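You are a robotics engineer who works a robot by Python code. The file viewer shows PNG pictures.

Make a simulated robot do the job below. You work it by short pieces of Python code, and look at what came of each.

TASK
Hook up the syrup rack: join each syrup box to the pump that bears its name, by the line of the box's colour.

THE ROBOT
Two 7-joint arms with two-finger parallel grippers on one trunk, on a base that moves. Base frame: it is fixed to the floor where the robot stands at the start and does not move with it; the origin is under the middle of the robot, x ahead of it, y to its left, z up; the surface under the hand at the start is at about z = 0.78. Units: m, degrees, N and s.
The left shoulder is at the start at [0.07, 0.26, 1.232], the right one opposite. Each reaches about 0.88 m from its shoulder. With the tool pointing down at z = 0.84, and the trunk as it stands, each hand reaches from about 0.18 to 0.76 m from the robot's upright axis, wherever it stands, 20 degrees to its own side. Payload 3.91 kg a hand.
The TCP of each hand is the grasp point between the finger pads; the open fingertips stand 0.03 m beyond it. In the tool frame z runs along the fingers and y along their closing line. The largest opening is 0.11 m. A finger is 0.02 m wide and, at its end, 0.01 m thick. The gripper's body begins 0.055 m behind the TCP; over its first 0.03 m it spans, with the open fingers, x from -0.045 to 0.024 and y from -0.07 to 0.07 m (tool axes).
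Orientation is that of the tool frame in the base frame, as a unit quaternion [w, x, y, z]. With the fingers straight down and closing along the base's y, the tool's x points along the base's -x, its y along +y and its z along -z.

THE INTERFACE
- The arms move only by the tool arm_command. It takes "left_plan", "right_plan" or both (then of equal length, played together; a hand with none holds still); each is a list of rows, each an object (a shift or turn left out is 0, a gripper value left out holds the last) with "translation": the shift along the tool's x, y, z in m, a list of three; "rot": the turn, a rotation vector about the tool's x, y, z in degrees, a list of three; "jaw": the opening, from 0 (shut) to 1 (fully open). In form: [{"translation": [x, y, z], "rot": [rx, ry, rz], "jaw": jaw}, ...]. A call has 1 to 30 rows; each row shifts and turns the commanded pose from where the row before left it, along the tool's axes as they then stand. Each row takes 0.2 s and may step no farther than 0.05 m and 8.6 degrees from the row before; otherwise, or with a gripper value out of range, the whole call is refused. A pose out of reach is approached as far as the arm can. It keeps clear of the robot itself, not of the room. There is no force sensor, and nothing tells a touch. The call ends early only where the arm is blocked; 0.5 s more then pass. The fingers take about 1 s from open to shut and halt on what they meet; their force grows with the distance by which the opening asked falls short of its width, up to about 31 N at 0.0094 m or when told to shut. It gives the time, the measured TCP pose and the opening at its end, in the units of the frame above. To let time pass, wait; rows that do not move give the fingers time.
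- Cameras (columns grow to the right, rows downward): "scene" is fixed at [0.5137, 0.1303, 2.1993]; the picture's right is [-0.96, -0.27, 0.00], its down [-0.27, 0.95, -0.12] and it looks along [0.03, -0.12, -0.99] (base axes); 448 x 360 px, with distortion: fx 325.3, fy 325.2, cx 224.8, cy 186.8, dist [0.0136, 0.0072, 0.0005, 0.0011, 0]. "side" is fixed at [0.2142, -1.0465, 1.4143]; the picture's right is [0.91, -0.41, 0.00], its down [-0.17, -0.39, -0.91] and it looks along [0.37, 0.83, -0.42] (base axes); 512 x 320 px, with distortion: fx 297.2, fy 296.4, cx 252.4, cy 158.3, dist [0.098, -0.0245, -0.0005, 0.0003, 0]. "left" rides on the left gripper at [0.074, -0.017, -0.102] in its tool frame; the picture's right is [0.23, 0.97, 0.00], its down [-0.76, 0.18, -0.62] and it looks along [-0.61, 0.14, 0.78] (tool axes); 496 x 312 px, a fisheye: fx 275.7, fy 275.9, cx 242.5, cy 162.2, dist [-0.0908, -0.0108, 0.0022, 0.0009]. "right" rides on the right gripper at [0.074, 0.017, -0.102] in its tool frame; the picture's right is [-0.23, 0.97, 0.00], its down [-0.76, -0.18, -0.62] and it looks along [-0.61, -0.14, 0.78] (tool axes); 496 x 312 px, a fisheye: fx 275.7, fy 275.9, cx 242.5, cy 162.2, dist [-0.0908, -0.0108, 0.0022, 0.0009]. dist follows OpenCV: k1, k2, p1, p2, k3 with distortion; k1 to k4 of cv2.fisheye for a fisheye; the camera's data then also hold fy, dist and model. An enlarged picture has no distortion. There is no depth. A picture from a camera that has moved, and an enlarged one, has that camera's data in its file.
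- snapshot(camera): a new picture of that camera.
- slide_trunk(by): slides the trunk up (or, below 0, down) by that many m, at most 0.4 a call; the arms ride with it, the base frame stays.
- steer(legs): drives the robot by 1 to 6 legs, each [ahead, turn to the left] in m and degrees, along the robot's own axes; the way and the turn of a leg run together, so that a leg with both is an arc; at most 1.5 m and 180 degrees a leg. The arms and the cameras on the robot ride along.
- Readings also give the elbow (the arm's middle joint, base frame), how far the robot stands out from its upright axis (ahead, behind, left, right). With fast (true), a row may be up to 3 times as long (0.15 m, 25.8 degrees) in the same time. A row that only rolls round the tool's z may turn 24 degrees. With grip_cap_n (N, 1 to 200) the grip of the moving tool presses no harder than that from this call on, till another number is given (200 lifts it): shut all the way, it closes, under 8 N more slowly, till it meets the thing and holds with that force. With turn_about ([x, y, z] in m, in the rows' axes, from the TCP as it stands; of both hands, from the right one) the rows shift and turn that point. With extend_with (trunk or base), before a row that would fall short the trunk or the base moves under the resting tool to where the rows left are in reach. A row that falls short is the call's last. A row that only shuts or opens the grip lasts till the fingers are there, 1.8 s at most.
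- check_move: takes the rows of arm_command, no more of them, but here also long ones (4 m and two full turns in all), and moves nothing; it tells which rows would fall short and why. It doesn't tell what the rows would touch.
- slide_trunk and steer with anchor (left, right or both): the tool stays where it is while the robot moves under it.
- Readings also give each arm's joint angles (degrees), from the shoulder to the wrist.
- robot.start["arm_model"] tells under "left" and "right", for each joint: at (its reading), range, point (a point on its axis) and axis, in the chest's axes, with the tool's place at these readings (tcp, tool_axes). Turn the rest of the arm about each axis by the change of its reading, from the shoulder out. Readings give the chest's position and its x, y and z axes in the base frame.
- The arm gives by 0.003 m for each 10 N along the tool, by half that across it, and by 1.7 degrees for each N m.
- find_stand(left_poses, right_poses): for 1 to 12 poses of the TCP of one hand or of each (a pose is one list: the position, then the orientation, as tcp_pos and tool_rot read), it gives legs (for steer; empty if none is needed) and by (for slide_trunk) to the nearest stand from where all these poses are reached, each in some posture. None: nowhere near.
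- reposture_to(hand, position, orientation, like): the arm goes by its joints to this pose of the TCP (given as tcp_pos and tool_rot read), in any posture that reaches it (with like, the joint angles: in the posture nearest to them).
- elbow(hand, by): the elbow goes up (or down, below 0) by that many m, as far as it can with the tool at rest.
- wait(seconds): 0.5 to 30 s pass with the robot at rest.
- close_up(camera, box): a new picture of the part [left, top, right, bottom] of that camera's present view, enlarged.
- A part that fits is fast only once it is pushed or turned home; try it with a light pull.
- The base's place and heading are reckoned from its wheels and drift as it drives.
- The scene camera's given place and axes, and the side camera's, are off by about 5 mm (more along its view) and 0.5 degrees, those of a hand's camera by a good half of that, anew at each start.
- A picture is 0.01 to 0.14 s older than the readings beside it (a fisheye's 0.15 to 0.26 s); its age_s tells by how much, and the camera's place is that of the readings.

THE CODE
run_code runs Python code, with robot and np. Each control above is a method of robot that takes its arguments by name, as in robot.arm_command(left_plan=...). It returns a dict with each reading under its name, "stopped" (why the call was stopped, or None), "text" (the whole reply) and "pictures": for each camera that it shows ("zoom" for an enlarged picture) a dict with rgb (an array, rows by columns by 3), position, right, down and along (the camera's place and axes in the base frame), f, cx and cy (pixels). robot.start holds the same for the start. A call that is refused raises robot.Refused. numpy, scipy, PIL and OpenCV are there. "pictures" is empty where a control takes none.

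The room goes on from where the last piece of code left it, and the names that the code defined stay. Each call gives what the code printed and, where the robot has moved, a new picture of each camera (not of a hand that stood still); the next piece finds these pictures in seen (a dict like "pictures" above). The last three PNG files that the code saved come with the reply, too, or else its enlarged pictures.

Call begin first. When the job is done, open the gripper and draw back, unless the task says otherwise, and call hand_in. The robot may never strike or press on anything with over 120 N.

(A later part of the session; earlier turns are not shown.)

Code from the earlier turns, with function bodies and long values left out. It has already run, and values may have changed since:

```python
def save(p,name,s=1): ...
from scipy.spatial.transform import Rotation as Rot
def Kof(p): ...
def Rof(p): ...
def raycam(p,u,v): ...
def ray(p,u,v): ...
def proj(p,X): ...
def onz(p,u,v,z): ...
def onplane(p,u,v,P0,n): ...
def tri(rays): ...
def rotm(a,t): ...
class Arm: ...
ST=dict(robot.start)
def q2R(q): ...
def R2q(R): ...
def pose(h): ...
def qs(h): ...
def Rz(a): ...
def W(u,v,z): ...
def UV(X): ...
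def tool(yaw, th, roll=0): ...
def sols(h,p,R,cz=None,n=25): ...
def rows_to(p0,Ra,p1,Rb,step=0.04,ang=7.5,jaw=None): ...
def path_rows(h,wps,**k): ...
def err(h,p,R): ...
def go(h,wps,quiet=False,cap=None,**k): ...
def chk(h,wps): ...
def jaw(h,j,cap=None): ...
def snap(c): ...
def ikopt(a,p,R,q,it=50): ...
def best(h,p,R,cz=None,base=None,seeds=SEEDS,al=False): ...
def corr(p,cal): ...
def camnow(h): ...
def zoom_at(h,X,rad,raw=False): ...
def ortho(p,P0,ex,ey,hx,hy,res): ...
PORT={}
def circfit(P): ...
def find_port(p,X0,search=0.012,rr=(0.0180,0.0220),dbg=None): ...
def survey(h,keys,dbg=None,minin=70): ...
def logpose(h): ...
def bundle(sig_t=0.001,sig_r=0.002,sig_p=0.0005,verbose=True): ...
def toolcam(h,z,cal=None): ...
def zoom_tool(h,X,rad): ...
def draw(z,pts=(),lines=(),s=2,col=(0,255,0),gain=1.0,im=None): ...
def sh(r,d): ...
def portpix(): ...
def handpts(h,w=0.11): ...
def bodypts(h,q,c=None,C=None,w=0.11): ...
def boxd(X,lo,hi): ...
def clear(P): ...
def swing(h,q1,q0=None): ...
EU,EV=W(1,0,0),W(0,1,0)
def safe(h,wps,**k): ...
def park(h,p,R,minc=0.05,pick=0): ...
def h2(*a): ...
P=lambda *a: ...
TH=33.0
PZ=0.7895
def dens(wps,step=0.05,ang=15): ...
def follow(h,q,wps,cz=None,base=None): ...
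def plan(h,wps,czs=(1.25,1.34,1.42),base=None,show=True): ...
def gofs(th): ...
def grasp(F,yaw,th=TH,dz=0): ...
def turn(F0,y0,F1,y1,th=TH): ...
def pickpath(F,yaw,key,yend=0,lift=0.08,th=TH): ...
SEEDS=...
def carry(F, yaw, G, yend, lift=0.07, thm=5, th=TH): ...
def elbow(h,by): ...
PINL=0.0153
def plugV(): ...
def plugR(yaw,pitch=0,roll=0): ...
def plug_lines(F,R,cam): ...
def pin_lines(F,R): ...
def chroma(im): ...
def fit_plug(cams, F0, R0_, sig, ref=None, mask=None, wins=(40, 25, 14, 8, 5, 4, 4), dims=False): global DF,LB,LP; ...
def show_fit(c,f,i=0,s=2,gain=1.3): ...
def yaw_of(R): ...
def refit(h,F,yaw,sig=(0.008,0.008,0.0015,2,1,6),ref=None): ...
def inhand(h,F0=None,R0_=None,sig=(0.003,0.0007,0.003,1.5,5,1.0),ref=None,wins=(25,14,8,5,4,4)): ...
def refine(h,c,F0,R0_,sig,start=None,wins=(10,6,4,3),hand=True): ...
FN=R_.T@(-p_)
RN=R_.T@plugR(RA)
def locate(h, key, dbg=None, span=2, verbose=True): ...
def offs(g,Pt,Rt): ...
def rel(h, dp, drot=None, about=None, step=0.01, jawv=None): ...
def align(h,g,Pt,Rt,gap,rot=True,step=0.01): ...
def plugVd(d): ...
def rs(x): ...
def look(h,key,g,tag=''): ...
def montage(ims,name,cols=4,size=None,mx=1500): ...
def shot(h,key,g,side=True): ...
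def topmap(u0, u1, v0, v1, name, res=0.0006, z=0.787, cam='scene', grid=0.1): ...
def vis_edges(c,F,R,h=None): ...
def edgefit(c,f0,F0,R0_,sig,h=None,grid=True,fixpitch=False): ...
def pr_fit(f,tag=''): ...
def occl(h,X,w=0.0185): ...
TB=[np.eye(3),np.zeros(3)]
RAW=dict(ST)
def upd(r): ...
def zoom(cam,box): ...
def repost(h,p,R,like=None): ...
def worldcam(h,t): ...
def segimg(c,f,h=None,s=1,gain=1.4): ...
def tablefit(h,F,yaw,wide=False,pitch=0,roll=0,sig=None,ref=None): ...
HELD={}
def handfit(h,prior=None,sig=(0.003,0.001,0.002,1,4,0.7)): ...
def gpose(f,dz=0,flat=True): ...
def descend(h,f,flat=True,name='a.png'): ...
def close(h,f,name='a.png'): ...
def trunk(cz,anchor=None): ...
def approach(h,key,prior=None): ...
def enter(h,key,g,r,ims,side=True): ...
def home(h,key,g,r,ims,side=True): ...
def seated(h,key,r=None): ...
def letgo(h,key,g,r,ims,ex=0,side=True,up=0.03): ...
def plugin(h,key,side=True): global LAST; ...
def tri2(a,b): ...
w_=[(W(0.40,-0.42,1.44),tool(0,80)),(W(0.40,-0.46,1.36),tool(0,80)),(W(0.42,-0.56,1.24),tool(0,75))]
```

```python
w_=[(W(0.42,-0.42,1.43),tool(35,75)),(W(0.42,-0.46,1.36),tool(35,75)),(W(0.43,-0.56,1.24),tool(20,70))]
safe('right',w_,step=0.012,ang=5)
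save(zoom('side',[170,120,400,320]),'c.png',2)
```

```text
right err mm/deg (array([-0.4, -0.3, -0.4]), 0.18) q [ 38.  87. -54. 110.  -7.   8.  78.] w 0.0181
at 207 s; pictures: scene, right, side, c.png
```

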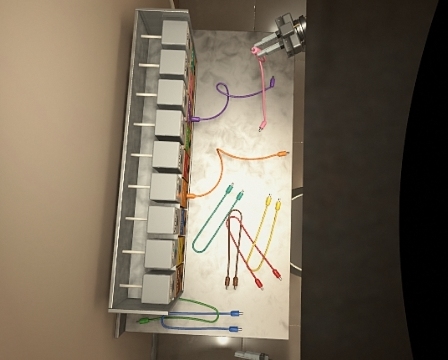

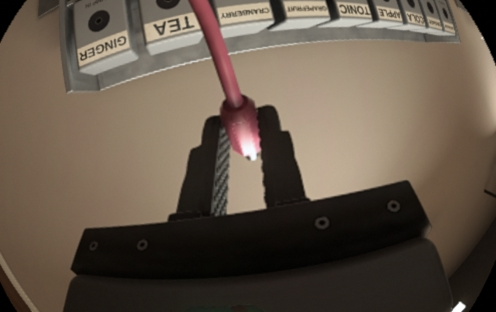

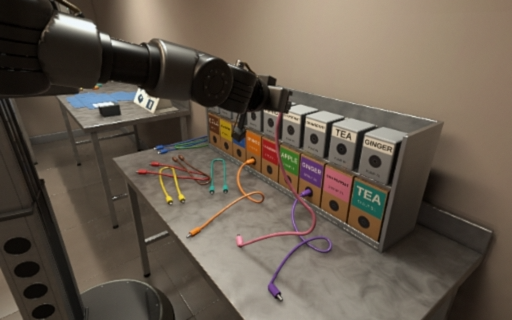

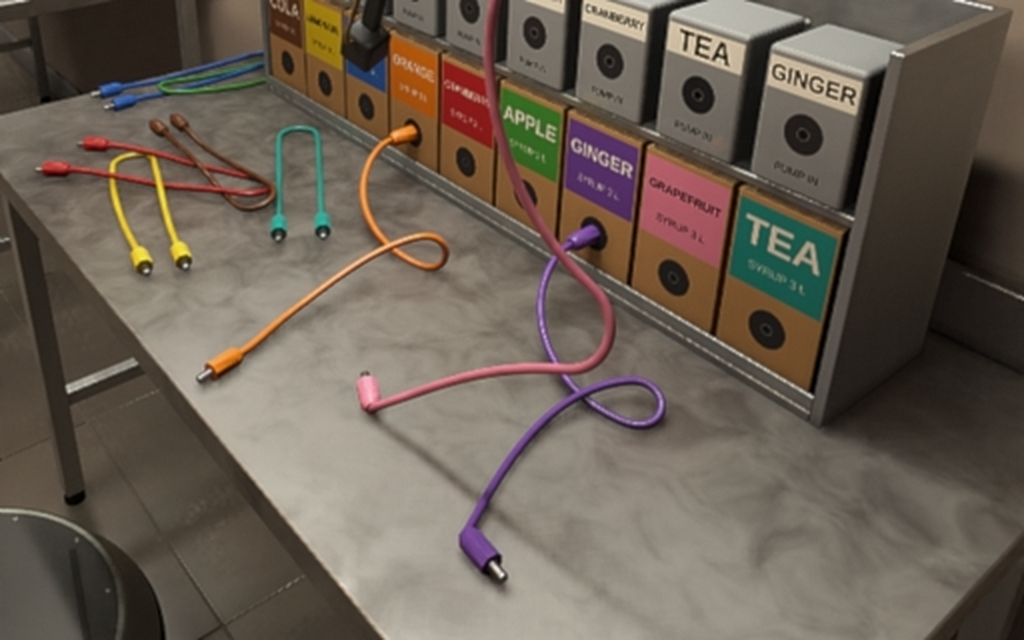

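```python
safe('right',[(W(0.52,-0.48,1.15),tool(10,55)),(W(0.58,-0.42,1.04),tool(0,40))],step=0.015,ang=5)
trunk(1.27,anchor='right')
g=handfit('right',dict(F=FN+RN@[0,0,0.004],R=RN@plugR(0,12)),sig=(0.004,0.001,0.004,1,10,0.7));montage([g['im']],'a.png')
save(zoom('side',[170,120,400,320]),'c.png',2)
```

```text
right err mm/deg (array([-0.1,  1.1, -0.4]), 0.3) q [ 54.  42. -66.  88. -42. -37.  92.] w 0.0181
trunk None [-0.001 -0.001  1.27 ]
  hand 0.91 tip [ 44.3  -0.4 -14.9] mid [ 15.8  -0.2 -21.6] yaw,pitch [-0.4 13.2] w 0.0181
at 215 s; pictures: scene, right, left, side, a.png, c.png
```

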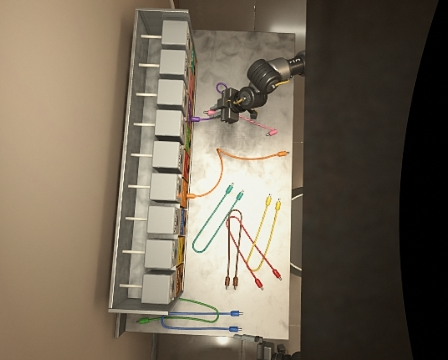

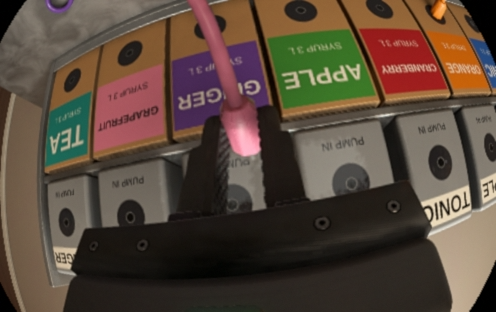

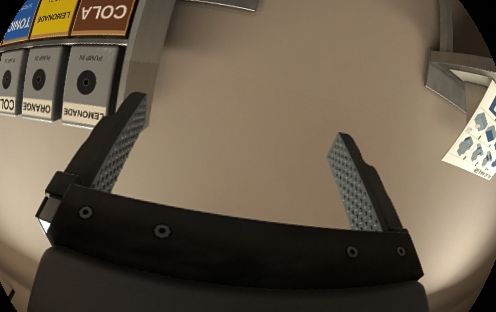

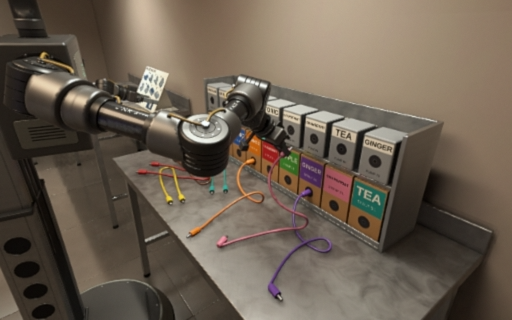

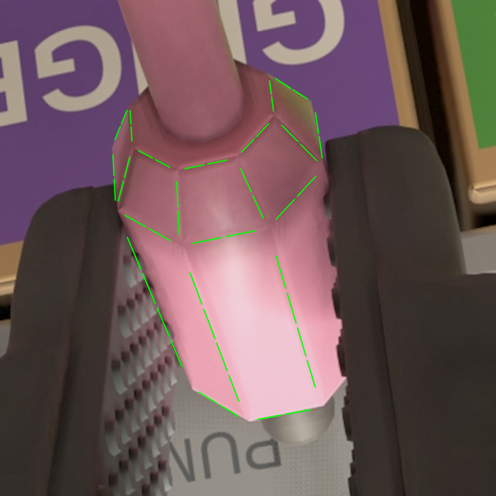

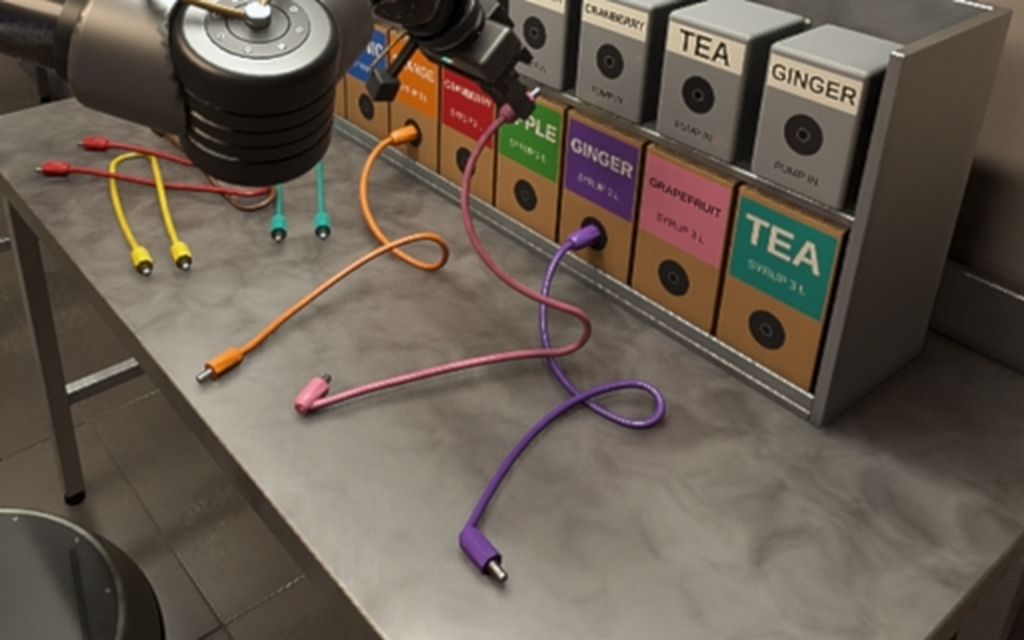

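```python
PB=[0.0]
def offs(g,Pt,Rt):
    tip=g['F']+PINL*g['R'][:,0];a=Rt.T@g['R'][:,0]
    return Rt.T@(tip-Pt),np.degrees([np.arctan2(a[1],a[0]),np.arcsin(a[2])])-[0,PB[0]]
def align(h,g,Pt,Rt,gap,rot=True,step=0.01):
    tip=g['F']+PINL*g['R'][:,0];dp=Pt-gap*Rt[:,0]-tip
    dr=np.degrees(np.cross(g['R'][:,0],Rt@plugR(0,PB[0])[:,0])) if rot else None
    return rel(h,dp,dr,tip,step=step)
def standoff(h,key,gap=0.04,dz=0):
    g=HELD[h];a=RN.T@g['R'][:,0];pit=np.degrees(np.arcsin(a[2]));R=tool(0,TH-pit+PB[0]);tip=g['F']+PINL*g['R'][:,0]
    H=handpts(h,0.02);cl=(R@g['F'])@EU-((H[:,:3]@R.T)@EU+H[:,3]);print('tool tilt %.1f, clearance at home: fingers %.1f body %.1f mm'%(TH-pit+PB[0],cl[:12].min()*1000,cl[12:].min()*1000))
    return PORT[key]-gap*EU+[0,0,dz]-R@tip,R
HELD['right']=g;PB[0]=3
safe('right',[standoff('right',('b',7),0.05,0.08),standoff('right',('b',7))],step=0.015)
g,r,ims=approach('right',('b',7));montage(ims,'a.png',size=400)
save(zoom('side',[170,120,400,320]),'c.png',2)
```

```text
tool tilt 22.7, clearance at home: fingers 4.9 body 5.3 mm
tool tilt 22.7, clearance at home: fingers 4.9 body 5.3 mm
right err mm/deg (array([0.1, 0.5, 0.4]), 0.12) q [ 69.  31. -69.  36. -58. -12.  71.] w 0.0181
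  hand 0.91 tip [ 45.1  -0.4 -15. ] mid [ 16.7  -0.3 -22.1] yaw,pitch [-0.3 13.9] w 0.0181
  locate [(5, 120, [2.3, -0.9, -0.7]), (6, 92, [2.3, -1.0, -0.5]), (7, 61, [0.9, -0.5, 0.4]), (8, 120, [2.2, -0.7, -0.1])] -> [ 2.4 -0.8 -0.4] [-0.08 -0.02 -0.  ]
start [-41.5   1.3   0.6] [-0.3  0.8]
  hand 0.93 tip [ 44.9  -0.4 -14.9] mid [ 16.5  -0.2 -21.9] yaw,pitch [-0.3 13.8] w 0.0181
  at tip offset mm [-15.1   0.3  -1.7] ang [ 0.  -0.2]
  at tip offset mm [-8.3 -0.6 -0.4] ang [ 0.1 -0.2]
  at tip offset mm [-6.6 -1.  -0.5] ang [-0.  -0.2]
  at tip offset mm [-3.4  1.1  0. ] ang [ 0.  -0.2]
  at tip offset mm [-2.   2.1  0.2] ang [ 0.  -0.2]
at 223 s; pictures: scene, right, side, a.png, c.png
```

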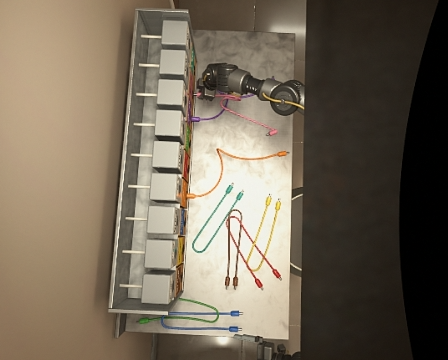

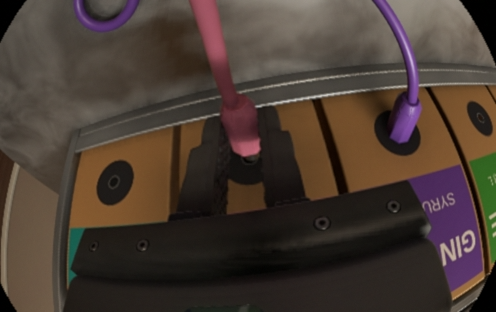

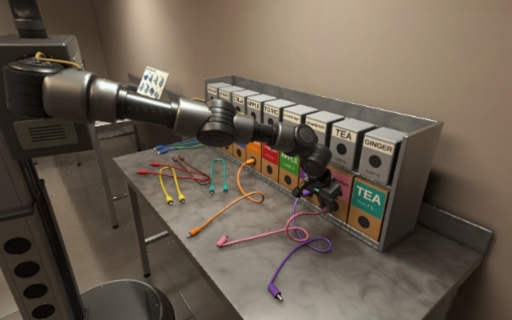

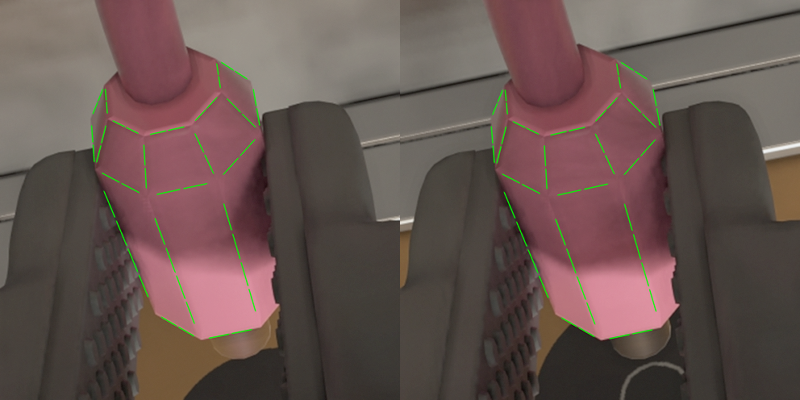

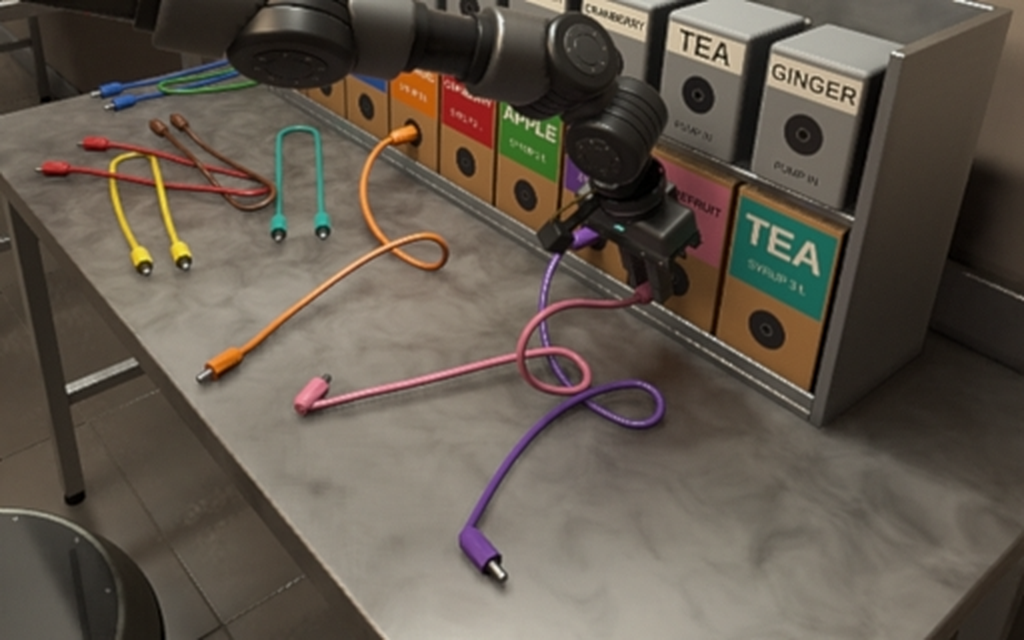

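```python
def servo(h,key,g,r=None,gap=0.005,tol=0.0007,n=8):
    r=r or look(h,key,g,'  at')
    for i in range(n):
        o,a=offs(g,*r)
        if -0.010<o[0]<-0.0015 and np.abs(o[1:]).max()<tol:return True,r
        k=0.7;d=r[1]@np.array([(-gap-o[0])*0.8,-k*o[1],-k*o[2]]);b=r[1][:,0]*0.010
        rows=[{'translation':[float(x) for x in t]} for t in(d-b,np.zeros(3),b/3,b/3,b/3)]
        upd(robot.arm_command(**{h+'_plan':rows}));r=look(h,key,g,'  servo')
    o,a=offs(g,*r);return np.abs(o[1:]).max()<0.0011,r
ok,r=servo('right',('b',7),g,r);print(ok)
ims=[zoom_tool('right',FN+0.01*RN[:,0],0.024)['rgb']]
if ok:
    ok,r=enter('right',('b',7),g,r,ims);print(ok)
montage(ims,'a.png',size=400)
```

```text
servo tip offset mm [-6.4 -1.5 -0.1] ang [-0.  -0.2]
  servo tip offset mm [-3.7 -0.2  0.5] ang [ 0.2 -0.4]
True
  entered tip offset mm [ 2.5 -0.1  0.2] ang [ 0.2 -0.6]
  hand 0.92 tip [ 45.   -0.4 -14.9] mid [ 16.6  -0.2 -21.9] yaw,pitch [-0.3 13.8] w 0.0181
  by new fit [ 2.5 -0.1  0.2] [ 0.2 -0.6]
True
at 227 s; pictures: scene, right, side, a.png
```

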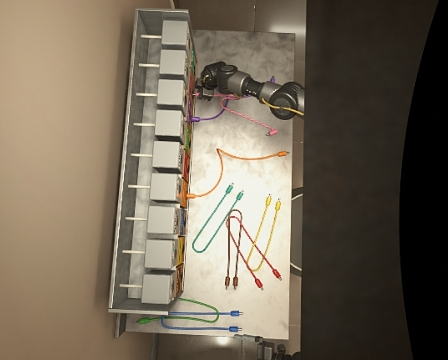

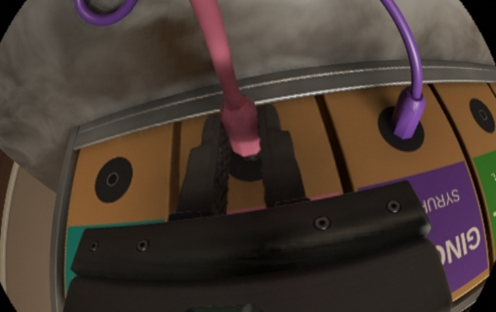

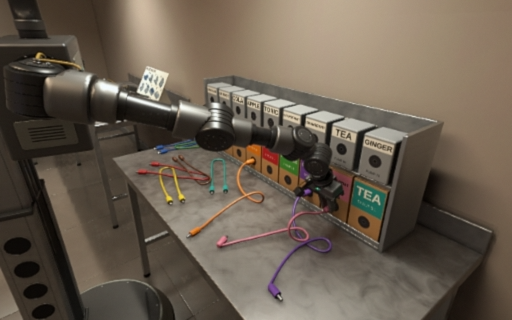

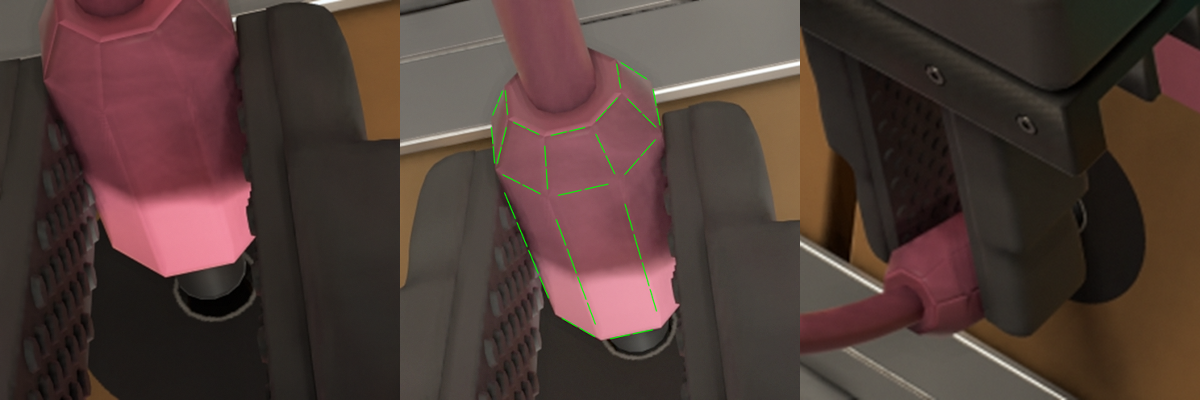

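```python
ims=[];ok,r,ex=home('right',('b',7),g,r,ims);print(ok)
if ok:letgo('right',('b',7),g,r,ims,ex)
PB[0]=0
montage(ims,'a.png',size=450)
```

```text
pushed tip offset mm [5.4 0.1 0.2] ang [-0.  -0.7]
  pushed more tip offset mm [7.  0.2 0.2] ang [-0.2 -0.6]
  pushed more tip offset mm [7.6 0.2 0.3] ang [-0.4 -0.6]
  hand 0.92 tip [ 45.3  -0.4 -14.9] mid [ 16.9  -0.3 -22.1] yaw,pitch [-0.3 14. ] w 0.0181
  by new fit [7.8 0.1 0.2]
False
at 228 s; pictures: scene, right, side, a.png
```

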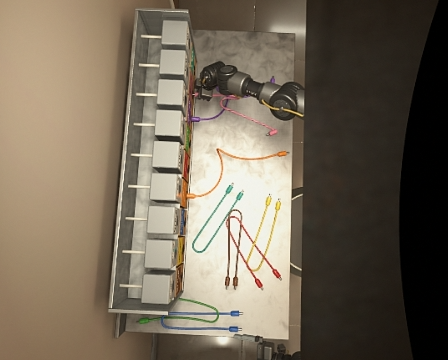

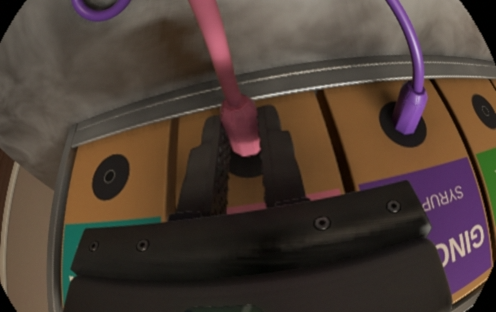

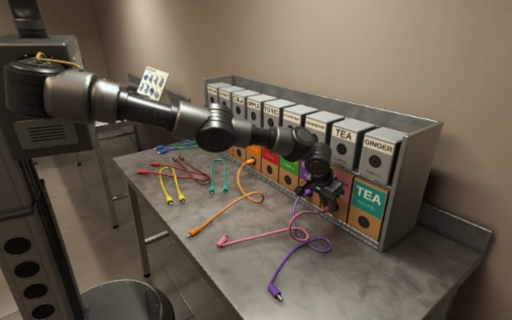

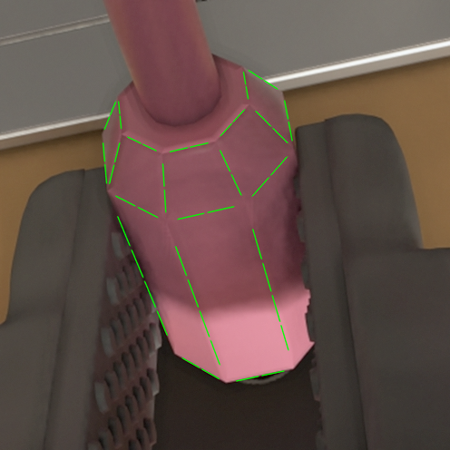

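```python
print(RAW['text'])
print(robot.check_move(right_plan=[{'translation':[float(x) for x in r[1][:,0]*0.003]}]*5)['text'])
save(zoom('side',[280,130,370,225]),'a.png',2)
save(zoom('scene',[180,60,240,115]),'b.png',2)
```

```text
clock: 227.9
left_tcp_pos: [0.3426, 0.5143, 1.0547]
left_tool_rot: [0.568, -0.095, 0.815, 0.065]
left_gripper_width: 0.1099
left_joint angles: [-53.8, 41.5, 46.5, 144.3, -17.7, -37.6, 69.0]
left_elbow: [-0.1328, 0.5265, 1.0946]
right_tcp_pos: [0.7716, -0.3955, 0.8765]
right_tool_rot: [0.185, -0.113, 0.976, 0.02]
right_gripper_width: 0.0181
right_joint angles: [76.9, 13.5, -147.7, 11.7, -21.3, 43.4, 124.1]
right_elbow: [0.4255, -0.3347, 1.1584]
right hand out of reach, approached as far as the arm can: row 1 (row 1: joint 3 at its end (1 is at the shoulder); short by 0.004 m and 0.0 degrees)
right joints allow a turn about the tool's z of: [50.0, -290.0]
trunk travel left (down, up): [-0.78, 0.16]
robot x, y, heading: [0.0017, -0.0024, -0.1]
stands out: [0.795, 0.284, 0.606, 0.468]
chest position: [0.0002, -0.0001, 1.2705]
chest axes: [[1.0, -0.0004, -0.0002], [0.0004, 1.0, 0.0005], [0.0002, -0.0005, 1.0]]
right hand would fall short: row 5 (row 5: joint 3 at its end (1 is at the shoulder); short by 0.005 m and 0.0 degrees; the last pose is in reach with the trunk moved by -0.05 m; with extend_with the robot looks for a place from which the rows are in reach)
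at 228 s; pictures: scene, side, a.png, b.png
```

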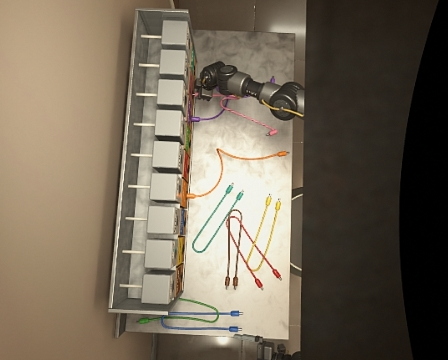

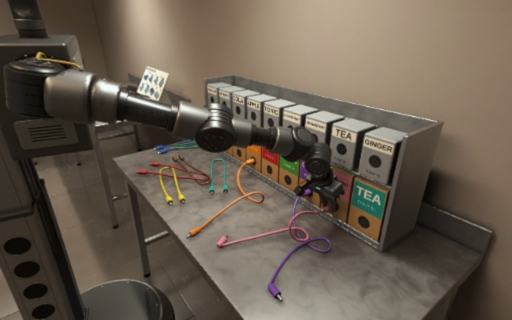

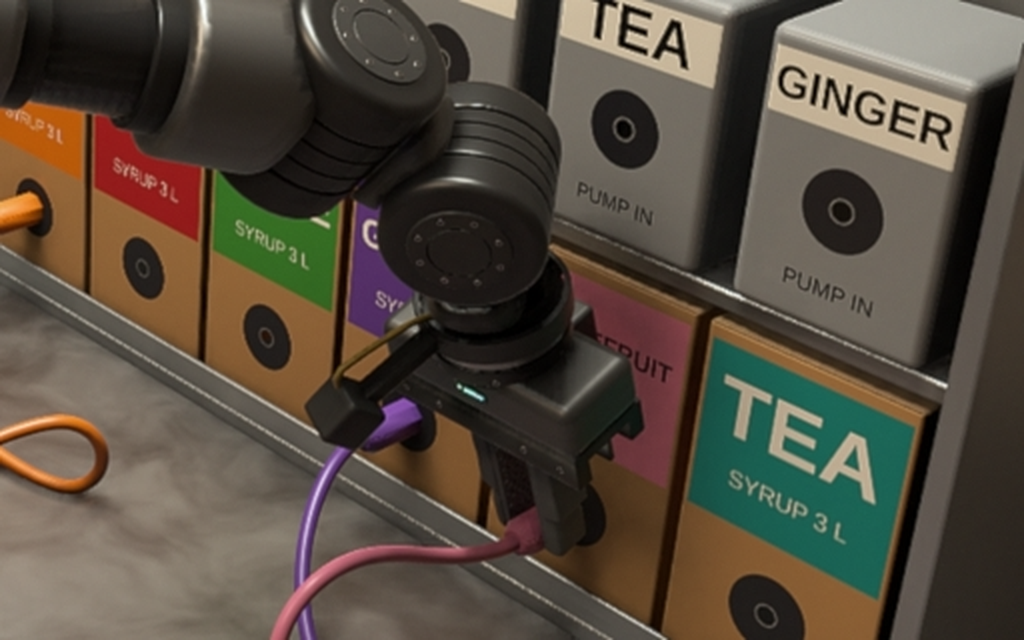

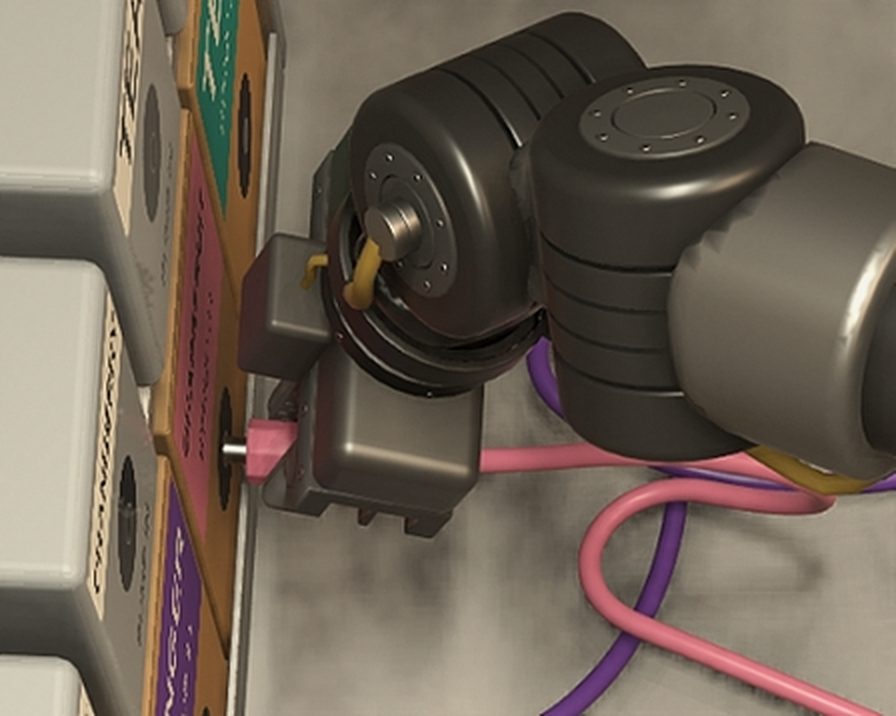

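```python
def rel(h,dp,drot=None,about=None,step=0.01,jawv=None):
    dp=np.array(dp,float);Rr=np.eye(3) if drot is None else Rot.from_rotvec(np.radians(drot)).as_matrix()
    if about is not None:dp=dp+about-Rr@about
    rows=rows_to(np.zeros(3),np.eye(3),dp,Rr,step=step,ang=5,jaw=jawv)
    r=upd(robot.arm_command(**{h+'_plan':rows}))
    if r['stopped']:print('STOPPED',r['stopped'])
    for l in r['text'].split('\n'):
        if 'short' in l or 'block' in l:print('  !!',l)
    return r
def approach(h,key,prior=None):
    ims=[];g=handfit(h,prior or HELD.get(h));ims.append(g['im'])
    dbg=[];r=locate(h,key,dbg)
    if r is None:print('no ports');return None
    o,a=offs(g,*r);print('start',(o*1000).round(1),a.round(1),qs(h).round())
    if np.abs(o[1:]).max()>0.012 or np.abs(a).max()>12:print('large offset');montage(ims+dbg,'a.png',size=400);return None
    t=robot.check_move(**{h+'_plan':[{'translation':[float(x) for x in r[1][:,0]*(0.033-o[0])/6]}]*6})['text']
    if 'short' in t:print(t);return None
    align(h,g,*r,0.016)
    g2=handfit(h,g);ims.append(g2['im']);g=dict(F=(g['F']+g2['F'])/2,R=g2['R']);HELD[h]=g
    r=look(h,key,g,'  at');o,a=offs(g,*r);align(h,g,*r,0.006,rot=np.abs(a).max()>0.7,step=0.004)
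    ok,r=servo(h,key,g)
    return g,r,ims
rel('right',-r[1][:,0]*0.035,step=0.004)
trunk(1.17,anchor='right');print(qs('right'))
PB[0]=3
plugin('right',('b',7))
```

```text
trunk None [0.001 0.    1.171]
[  92.5   31.6 -114.6   48.3  -50.7   14.   101.3]
  hand 0.89 tip [ 44.9  -0.5 -15. ] mid [ 16.4  -0.2 -21.9] yaw,pitch [-0.4 13.6] w 0.0181
  locate [(6, 91, [1.1, -0.2, -0.9]), (7, 52, [-0.2, 0.4, -0.0]), (8, 120, [1.4, 0.2, -0.6])] -> [ 1.5  0.1 -0.9] [-0.08 -0.02  0.04]
start [-25.3   1.5   2.3] [-0.  -0.1] [  92.   32. -115.   48.  -51.   14.  101.]
  hand 0.91 tip [ 45.   -0.4 -14.9] mid [ 16.5  -0.2 -21.9] yaw,pitch [-0.4 13.7] w 0.0181
  at tip offset mm [-16.1   1.1  -0.4] ang [-0.  0.]
  at tip offset mm [-7.3 -0.3 -0.7] ang [0.1 0.1]
  entered tip offset mm [ 3.8 -0.   0.2] ang [ 0.2 -0.3]
  hand 0.91 tip [ 45.1  -0.4 -14.9] mid [ 16.7  -0.2 -22. ] yaw,pitch [-0.4 13.8] w 0.0181
  by new fit [ 4.  -0.   0.1] [ 0.2 -0.2]
  pushed tip offset mm [14.7 -0.   0.4] ang [ 0.2 -1. ]
  hand 0.94 tip [ 45.1  -0.4 -14.9] mid [ 16.7  -0.2 -22. ] yaw,pitch [-0.4 13.9] w 0.0181
  by new fit [14.9 -0.   0.4]
  after light pull tip offset mm [11.5 -0.2  0.4] ang [0.1 0.2]
  seated ('b', 7) face offset mm [-0.35 -0.05  0.16] ang [-0.79  0.33  0.21] 1.09
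ok True
at 242 s; pictures: scene, right, left, side, a.png
```

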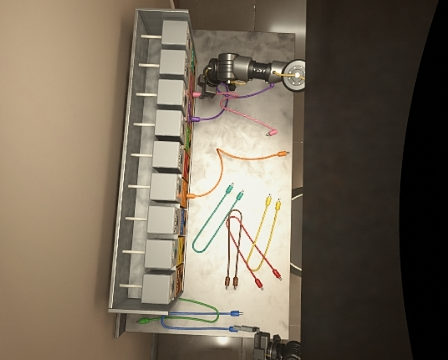

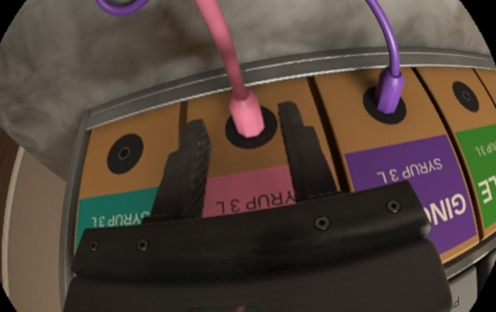

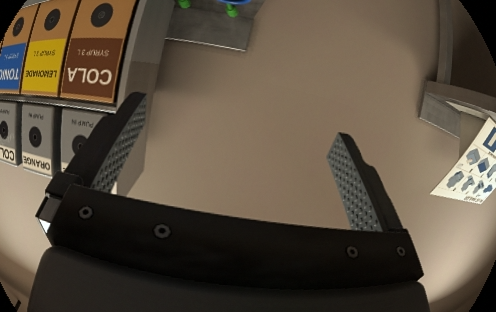

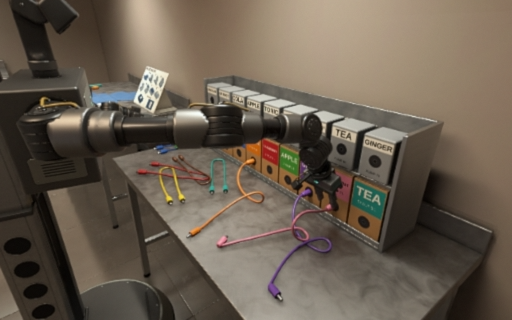

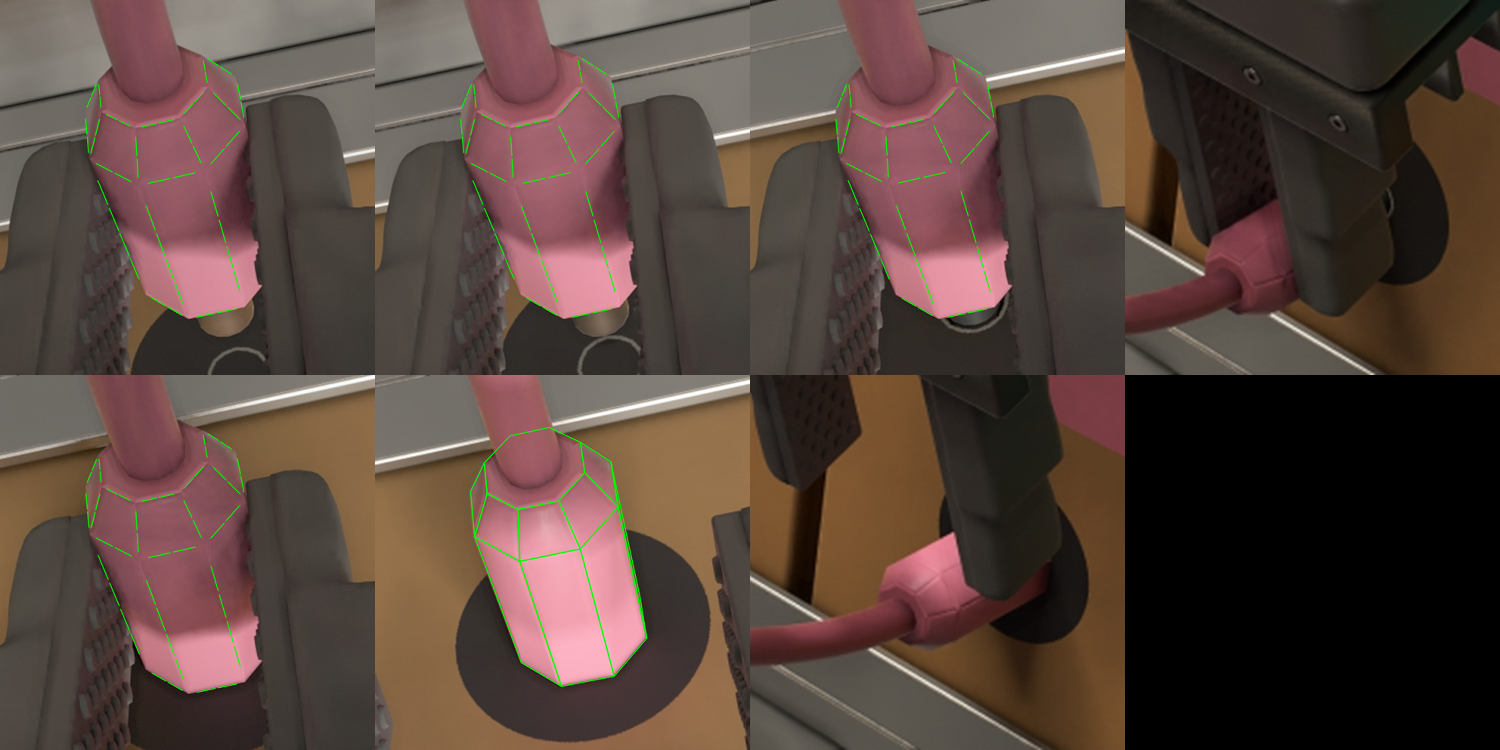

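```python
PB[0]=0
p,R=pose('right');safe('right',[(p-0.06*EU+[0,0,0.06],tool(0,33))])
trunk(1.36)
safe('right',[(W(0.42,-0.72,1.15),tool(-10,70))])
topmap(0.22,0.70,-0.25,0.32,'a.png')
topmap(0.30,0.90,0.22,0.50,'b.png')
save(zoom('side',[130,140,240,210]),'c.png',2)
```

```text
right err mm/deg (array([-2.3,  1.2,  0.7]), 0.26) q [ 103.   49. -111.   79.  -50.    0.  109.] w 0.0415
trunk None [-0.   -0.    1.36]
right err mm/deg (array([-0. , -1.6,  0.8]), 0.5) q [  84.   88. -111.   97.    7.   -6.   89.] w 0.0415
at 248 s; pictures: scene, right, left, side, a.png, b.png, c.png
```

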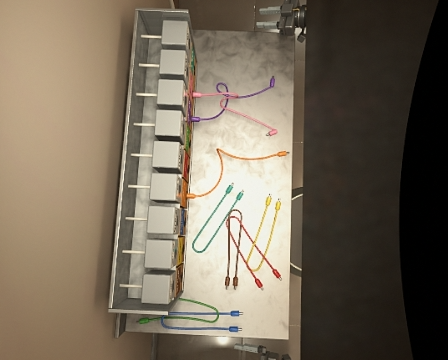

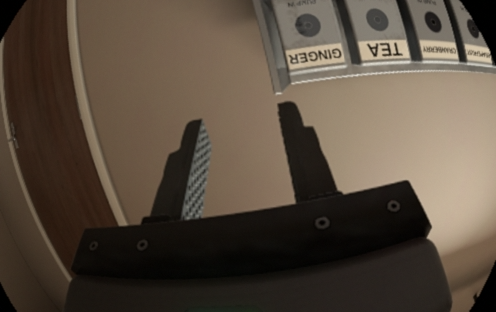

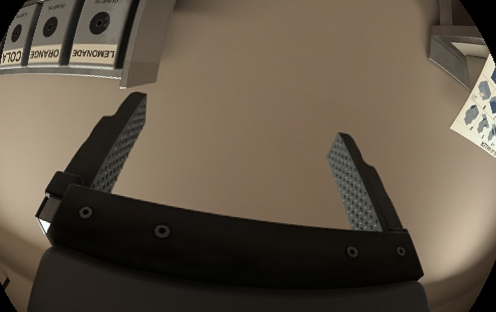

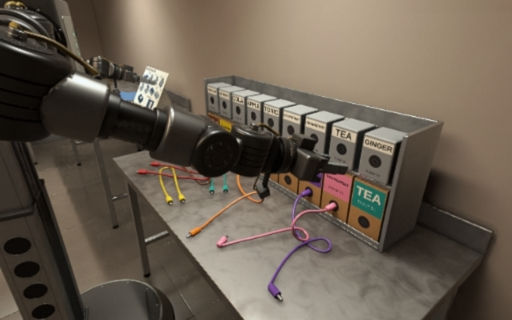

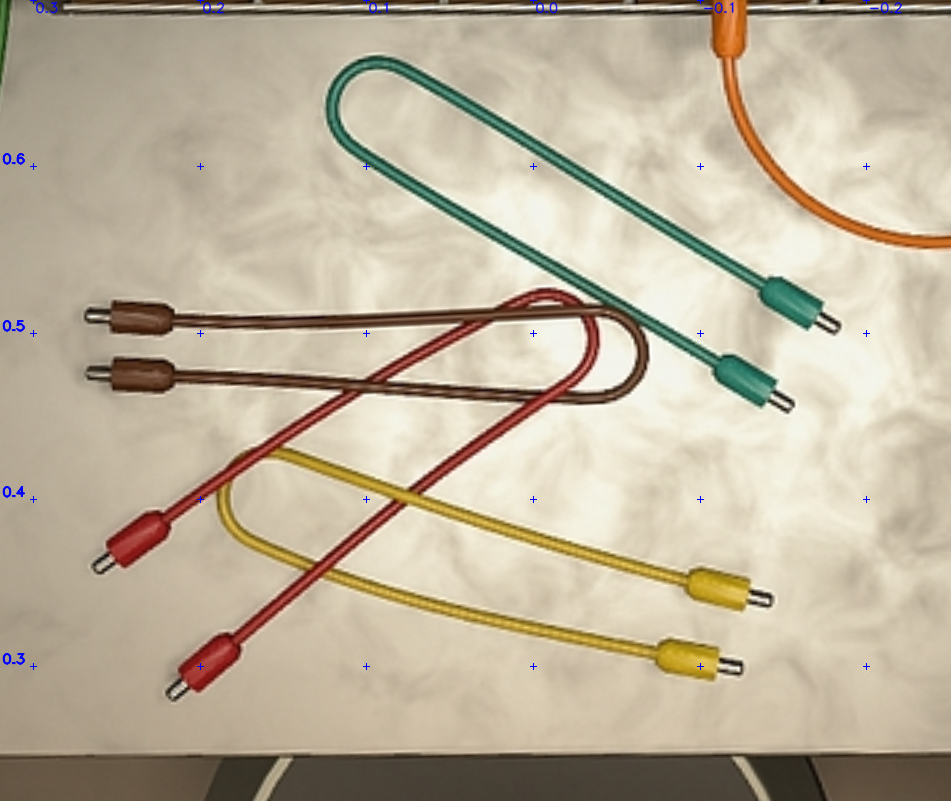

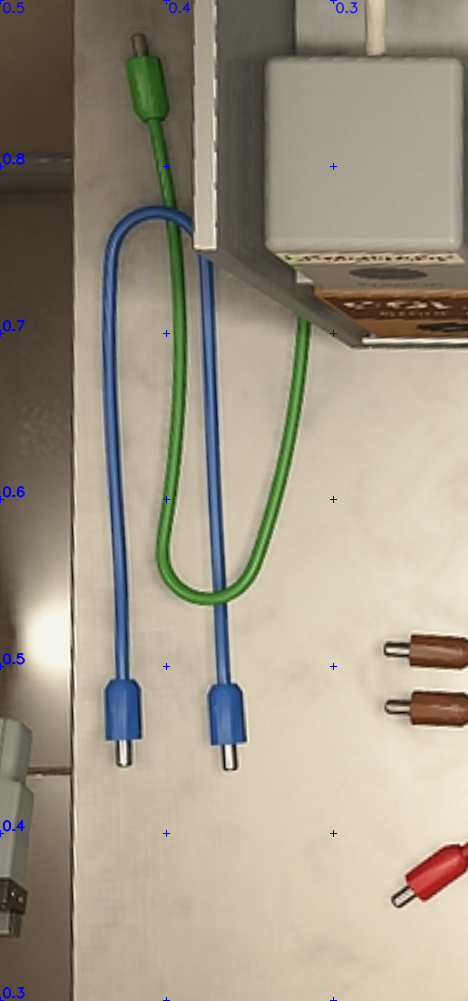

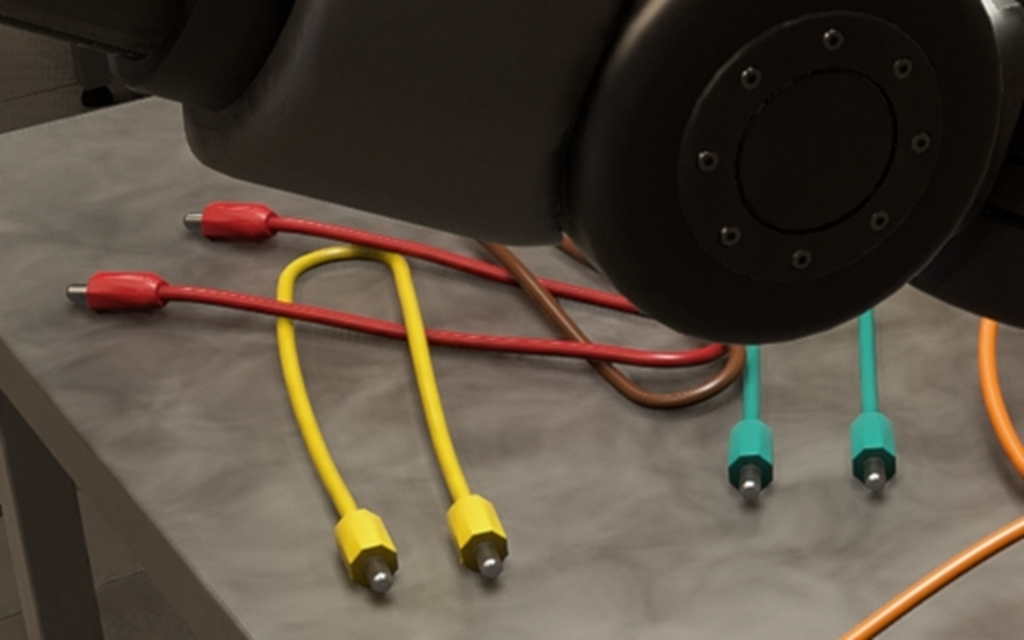

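```python
FT=W(0.464,-0.143,PZ)
for hd in(15,25,35,45):
    print(hd,'teal',[best('right',*grasp(FT,-120),cz=cz,base=(0,0,hd),seeds=SEEDS[:10]) for cz in(1.34,1.42)])
    print('   box8',[best('right',*grasp(PORT['b',8]+0.015*EU,0),cz=cz,base=(0,0,hd),seeds=SEEDS[:2])[0] for cz in(1.15,1.25,1.35)],'pumps',[best('right',*grasp(PORT['p',i]+0.015*EU,0),cz=1.4,base=(0,0,hd),seeds=SEEDS[:2])[0] for i in range(2,9)])
```

```text
15 teal [(1, array([  64.,  -21., -146.,   24.,  -81.,   27.,  -96.])), (12, array([ 33., -11., -40.,  31.,  15., -95., 142.]))]
   box8 [36, 27, -1] pumps [19, 23, 24, 24, 39, 41, 39]
25 teal [(9, array([  72.,   -2., -135.,   58.,  -75.,   16.,  -75.])), (19, array([  36.,   -1.,  -24.,   29.,  -65.,  -93., -146.]))]
   box8 [38, 41, -1] pumps [21, 20, 20, 20, 40, 43, 36]
35 teal [(13, array([  73.,   13., -132.,   74.,  -71.,   10.,  -65.])), (13, array([  60.,    7., -130.,   49.,  -71.,   10.,  -78.]))]
   box8 [25, 39, -1] pumps [16, 16, 16, 16, 16, 20, 32]
45 teal [(15, array([  72.,   28., -130.,   86.,  -69.,    5.,  -58.])), (17, array([  60.,   22., -127.,   65.,  -67.,    4.,  -69.]))]
   box8 [23, 37, -1] pumps [13, 14, 14, 13, 13, 17, 30]
at 248 s; pictures: none, as the robot has not moved
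```

```python
wT=[grasp(FT,-120,TH,0.04),grasp(FT,-120),(W(0.47,-0.13,0.86),tool(-110,25)),(W(0.47,-0.18,0.95),tool(-50,35)),(W(0.50,-0.22,1.1),tool(0,55)),(W(0.52,-0.3,1.3),tool(10,80))]
for hd in(20,28):
    print(hd);plan('right',wT,czs=(1.38,1.42),base=(0,0,hd))
def relocate(h,keys):
    # fit the odometry correction (yaw, x, y) from ports in view
    p,R=pose(h);A=[];B=[];Wt=[]
    for k in keys:
        c=camnow(h);uv=proj(c,PORT[k])[0]
        if uv[1]>205 or uv[0]<30 or uv[0]>466 or uv[1]<15:continue
        z=zoom_at(h,PORT[k],0.05,raw=True)
        if z is None:continue
        zc=worldcam(h,toolcam(h,z));r0=0.0199 if k[0]=='b' else 0.0185
        f=find_port(zc,PORT[k],search=0.025,rr=(r0*0.88,r0*1.12))
        if f is None or f[2]<85:continue
        A.append(zc['position']+(f[0]-zc['position'])*r0/f[1]);B.append(PORT[k])
    if len(A)<2:print('too few ports',len(A));return False
    A=np.array(A);B=np.array(B);print('residual mm',[(UV(a-b)*1000).round(1).tolist() for a,b in zip(A,B)])
    a=A[:,:2]-A[:,:2].mean(0);b=B[:,:2]-B[:,:2].mean(0);ang=np.degrees(np.arctan2((a[:,0]*b[:,1]-a[:,1]*b[:,0]).sum(),(a*b).sum()))
    Rr=Rz(ang);t=B.mean(0)-Rr@A.mean(0);t[2]=0;TB[0]=Rr@TB[0];TB[1]=Rr@TB[1]+t;upd({});print('correction',round(ang,2),(t*1000).round(1));return True
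def heading():return np.degrees(np.arctan2(ST['chest axes'][0][1],ST['chest axes'][0][0]))
def turn_base(hd):
    d=hd-heading();c=np.array(ST['chest position'])*[1,1,0]
    for h in('left','right'):
        P=bodypts(h,qs(h))
        m=np.min([clear(np.c_[(P[:,:3]-c)@Rz(a).T+c,P[:,3]]) for a in np.linspace(0,d,12)],0)
        if m[0]<0.05 or m[1]<0.04:print('turn refused',h,m);return False
    r=upd(robot.steer(legs=[[0,float(d)]]));print('steer',r['stopped'],r['robot x, y, heading'],round(heading(),1));return True
safe('right',[(W(0.38,-0.55,1.02),tool(-10,40))])
print([clear(bodypts(h,qs(h))) for h in('left','right')])
```

```text
20
right no plan
28
right no plan
right err mm/deg (array([-0.6,  1.3, -1. ]), 0.45) q [  83.   77. -115.  118.  -23.  -34.  108.] w 0.0415
[(0.22012677707724232, 0.3052232478557335), (0.2736327696253158, 0.20896506293958939)]
at 250 s; pictures: scene, right, side
```

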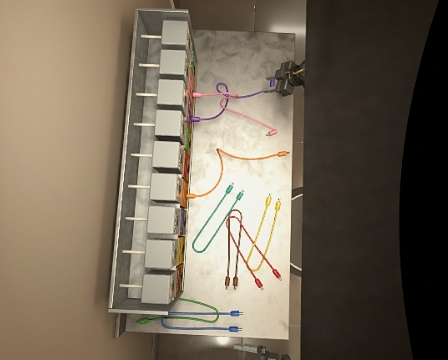

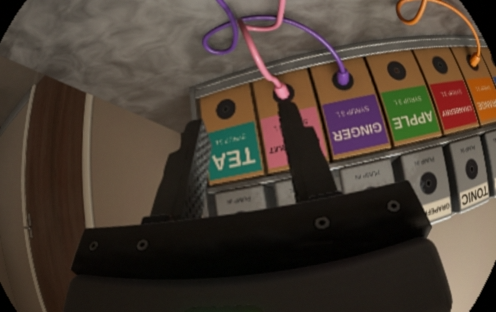

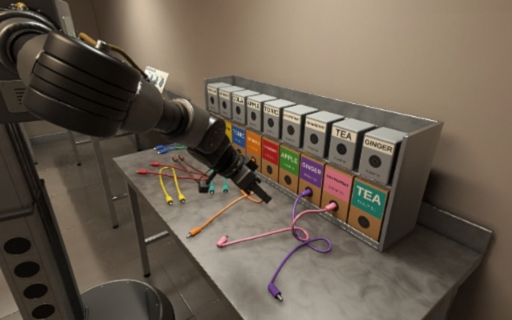

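```python
for hd in(22,32,42):
  for ye in(0,-360):
    w_=[grasp(FT,-120,TH,0.03),grasp(FT,-120)]+carry(FT,-120,W(0.50,-0.12,0.88),ye,lift=0.05,thm=3)+[(W(0.54,-0.15,1.1),tool(ye+15,60)),(W(0.55,-0.3,1.3),tool(ye+15,85))]
    print(hd,ye);plan('right',w_,czs=(1.36,1.42),base=(0,0,hd))
```

```text
22 0
right 3 1.42 [  27.    0.  -44.   55.   29. -110.  134.] [ -7.  65.  -1. 141.   1. -44.  63.] 0.111
22 -360
right 3 1.42 [  38.   -4.  -19.   28.  -74. -100. -140.] [ -7.  65.  -1. 141.   1. -44.  63.] 0.082
32 0
right no plan
32 -360
right no plan
42 0
right no plan
42 -360
right no plan
at 250 s; pictures: none, as the robot has not moved
```

```python
trunk(1.40)
FT2=W(0.455,-0.215,PZ)
w_=[grasp(FT,-120,TH,0.05),grasp(FT,-120),grasp(FT+[0,0,0.025],-120)]+turn(FT+[0,0,0.025],-120,FT2+[0,0,0.025],-35)+[grasp(FT2,-35),grasp(FT2,-35,TH,0.05)]
pl=plan('left',w_,czs=(1.33,1.40))
print(qs('left'))
jaw('left',0.38)
w0=[(W(0.50,0.25,1.08),tool(-30,55)),(W(0.50,0.0,0.98),tool(-90,40))]
print(chk('left',w0+w_))
```

```text
trunk None [ 0.002 -0.     1.4  ]
left 24 1.33 [  68.   13. -103.   75.  -45.    8.   43.] [ 33.   1. -70.  89. -26. -76.  77.] 0.085
left 21 1.4 [  60.    8. -102.   60.  -43.   11.   32.] [ 35.   1. -83.  77. -13. -65.  77.] 0.087
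[-53.5  41.4  46.3 144.1 -17.7 -37.6  68.8]
every row is in reach
at 252 s; pictures: scene, right, left, side
```

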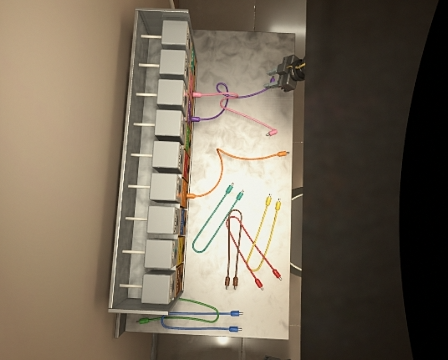

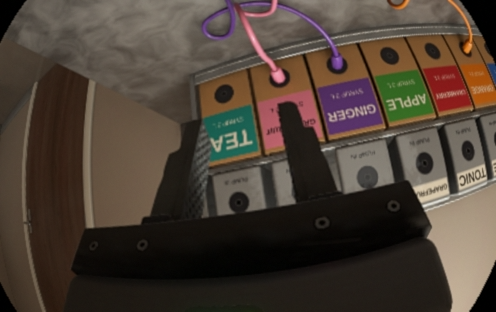

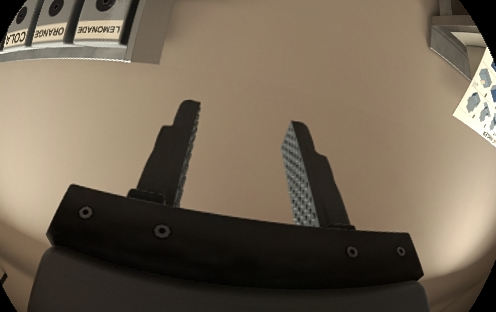

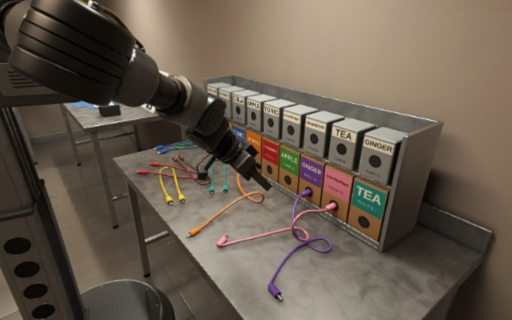

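```python
def armclear(h):
    c=clear(bodypts(h,qs(h))[-9:]);return c
def go(h,wps,quiet=False,cap=None,chunk=5,**k):
    rows,p,R=path_rows(h,wps,**k);last=armclear(h);mn=1
    for i in range(0,len(rows),chunk):
        kw={h+'_plan':rows[i:i+chunk]}
        if cap: kw['grip_cap_n']=cap
        r=upd(robot.arm_command(**kw));sh_=[l for l in r['text'].split('\n') if 'short by' in l]
        if r['stopped'] or sh_:
            print('STOPPED',r['stopped'],sh_,err(h,p,R),qs(h).round());return False
        c=armclear(h);mn=min(mn,min(c))
        if i+chunk<len(rows) and any(c[j]<0.05 and c[j]+1.2*(c[j]-last[j])<0.012 for j in(0,1)):
            print('GUARD: arm near rack/table',c,qs(h).round());return False
        last=c
    e=err(h,p,R)
    if not quiet or np.linalg.norm(e[0])>4.5 or e[1]>1.5: print(h,'err',e,'q',qs(h).round(),'w',ST[h+'_gripper_width'],'min arm clearance %.3f'%mn)
    return True
if safe('left',w0+w_[:1],step=0.025,ang=6):
    f=tablefit('left',FT,-120,wide=True);montage([f['im']],'a.png')
```

```text
left err (array([ 1.6, -0.8,  0.5]), 0.25) q [ 47.   6. -64.  50. -66. -11.   8.] w 0.0421 min arm clearance 0.066
  table 94 112 1.03 [ 0.4623 -0.1502  0.7888] yaw -121.1 pitch 0.7 roll 0.4
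at 260 s; pictures: scene, left, side, a.png
```

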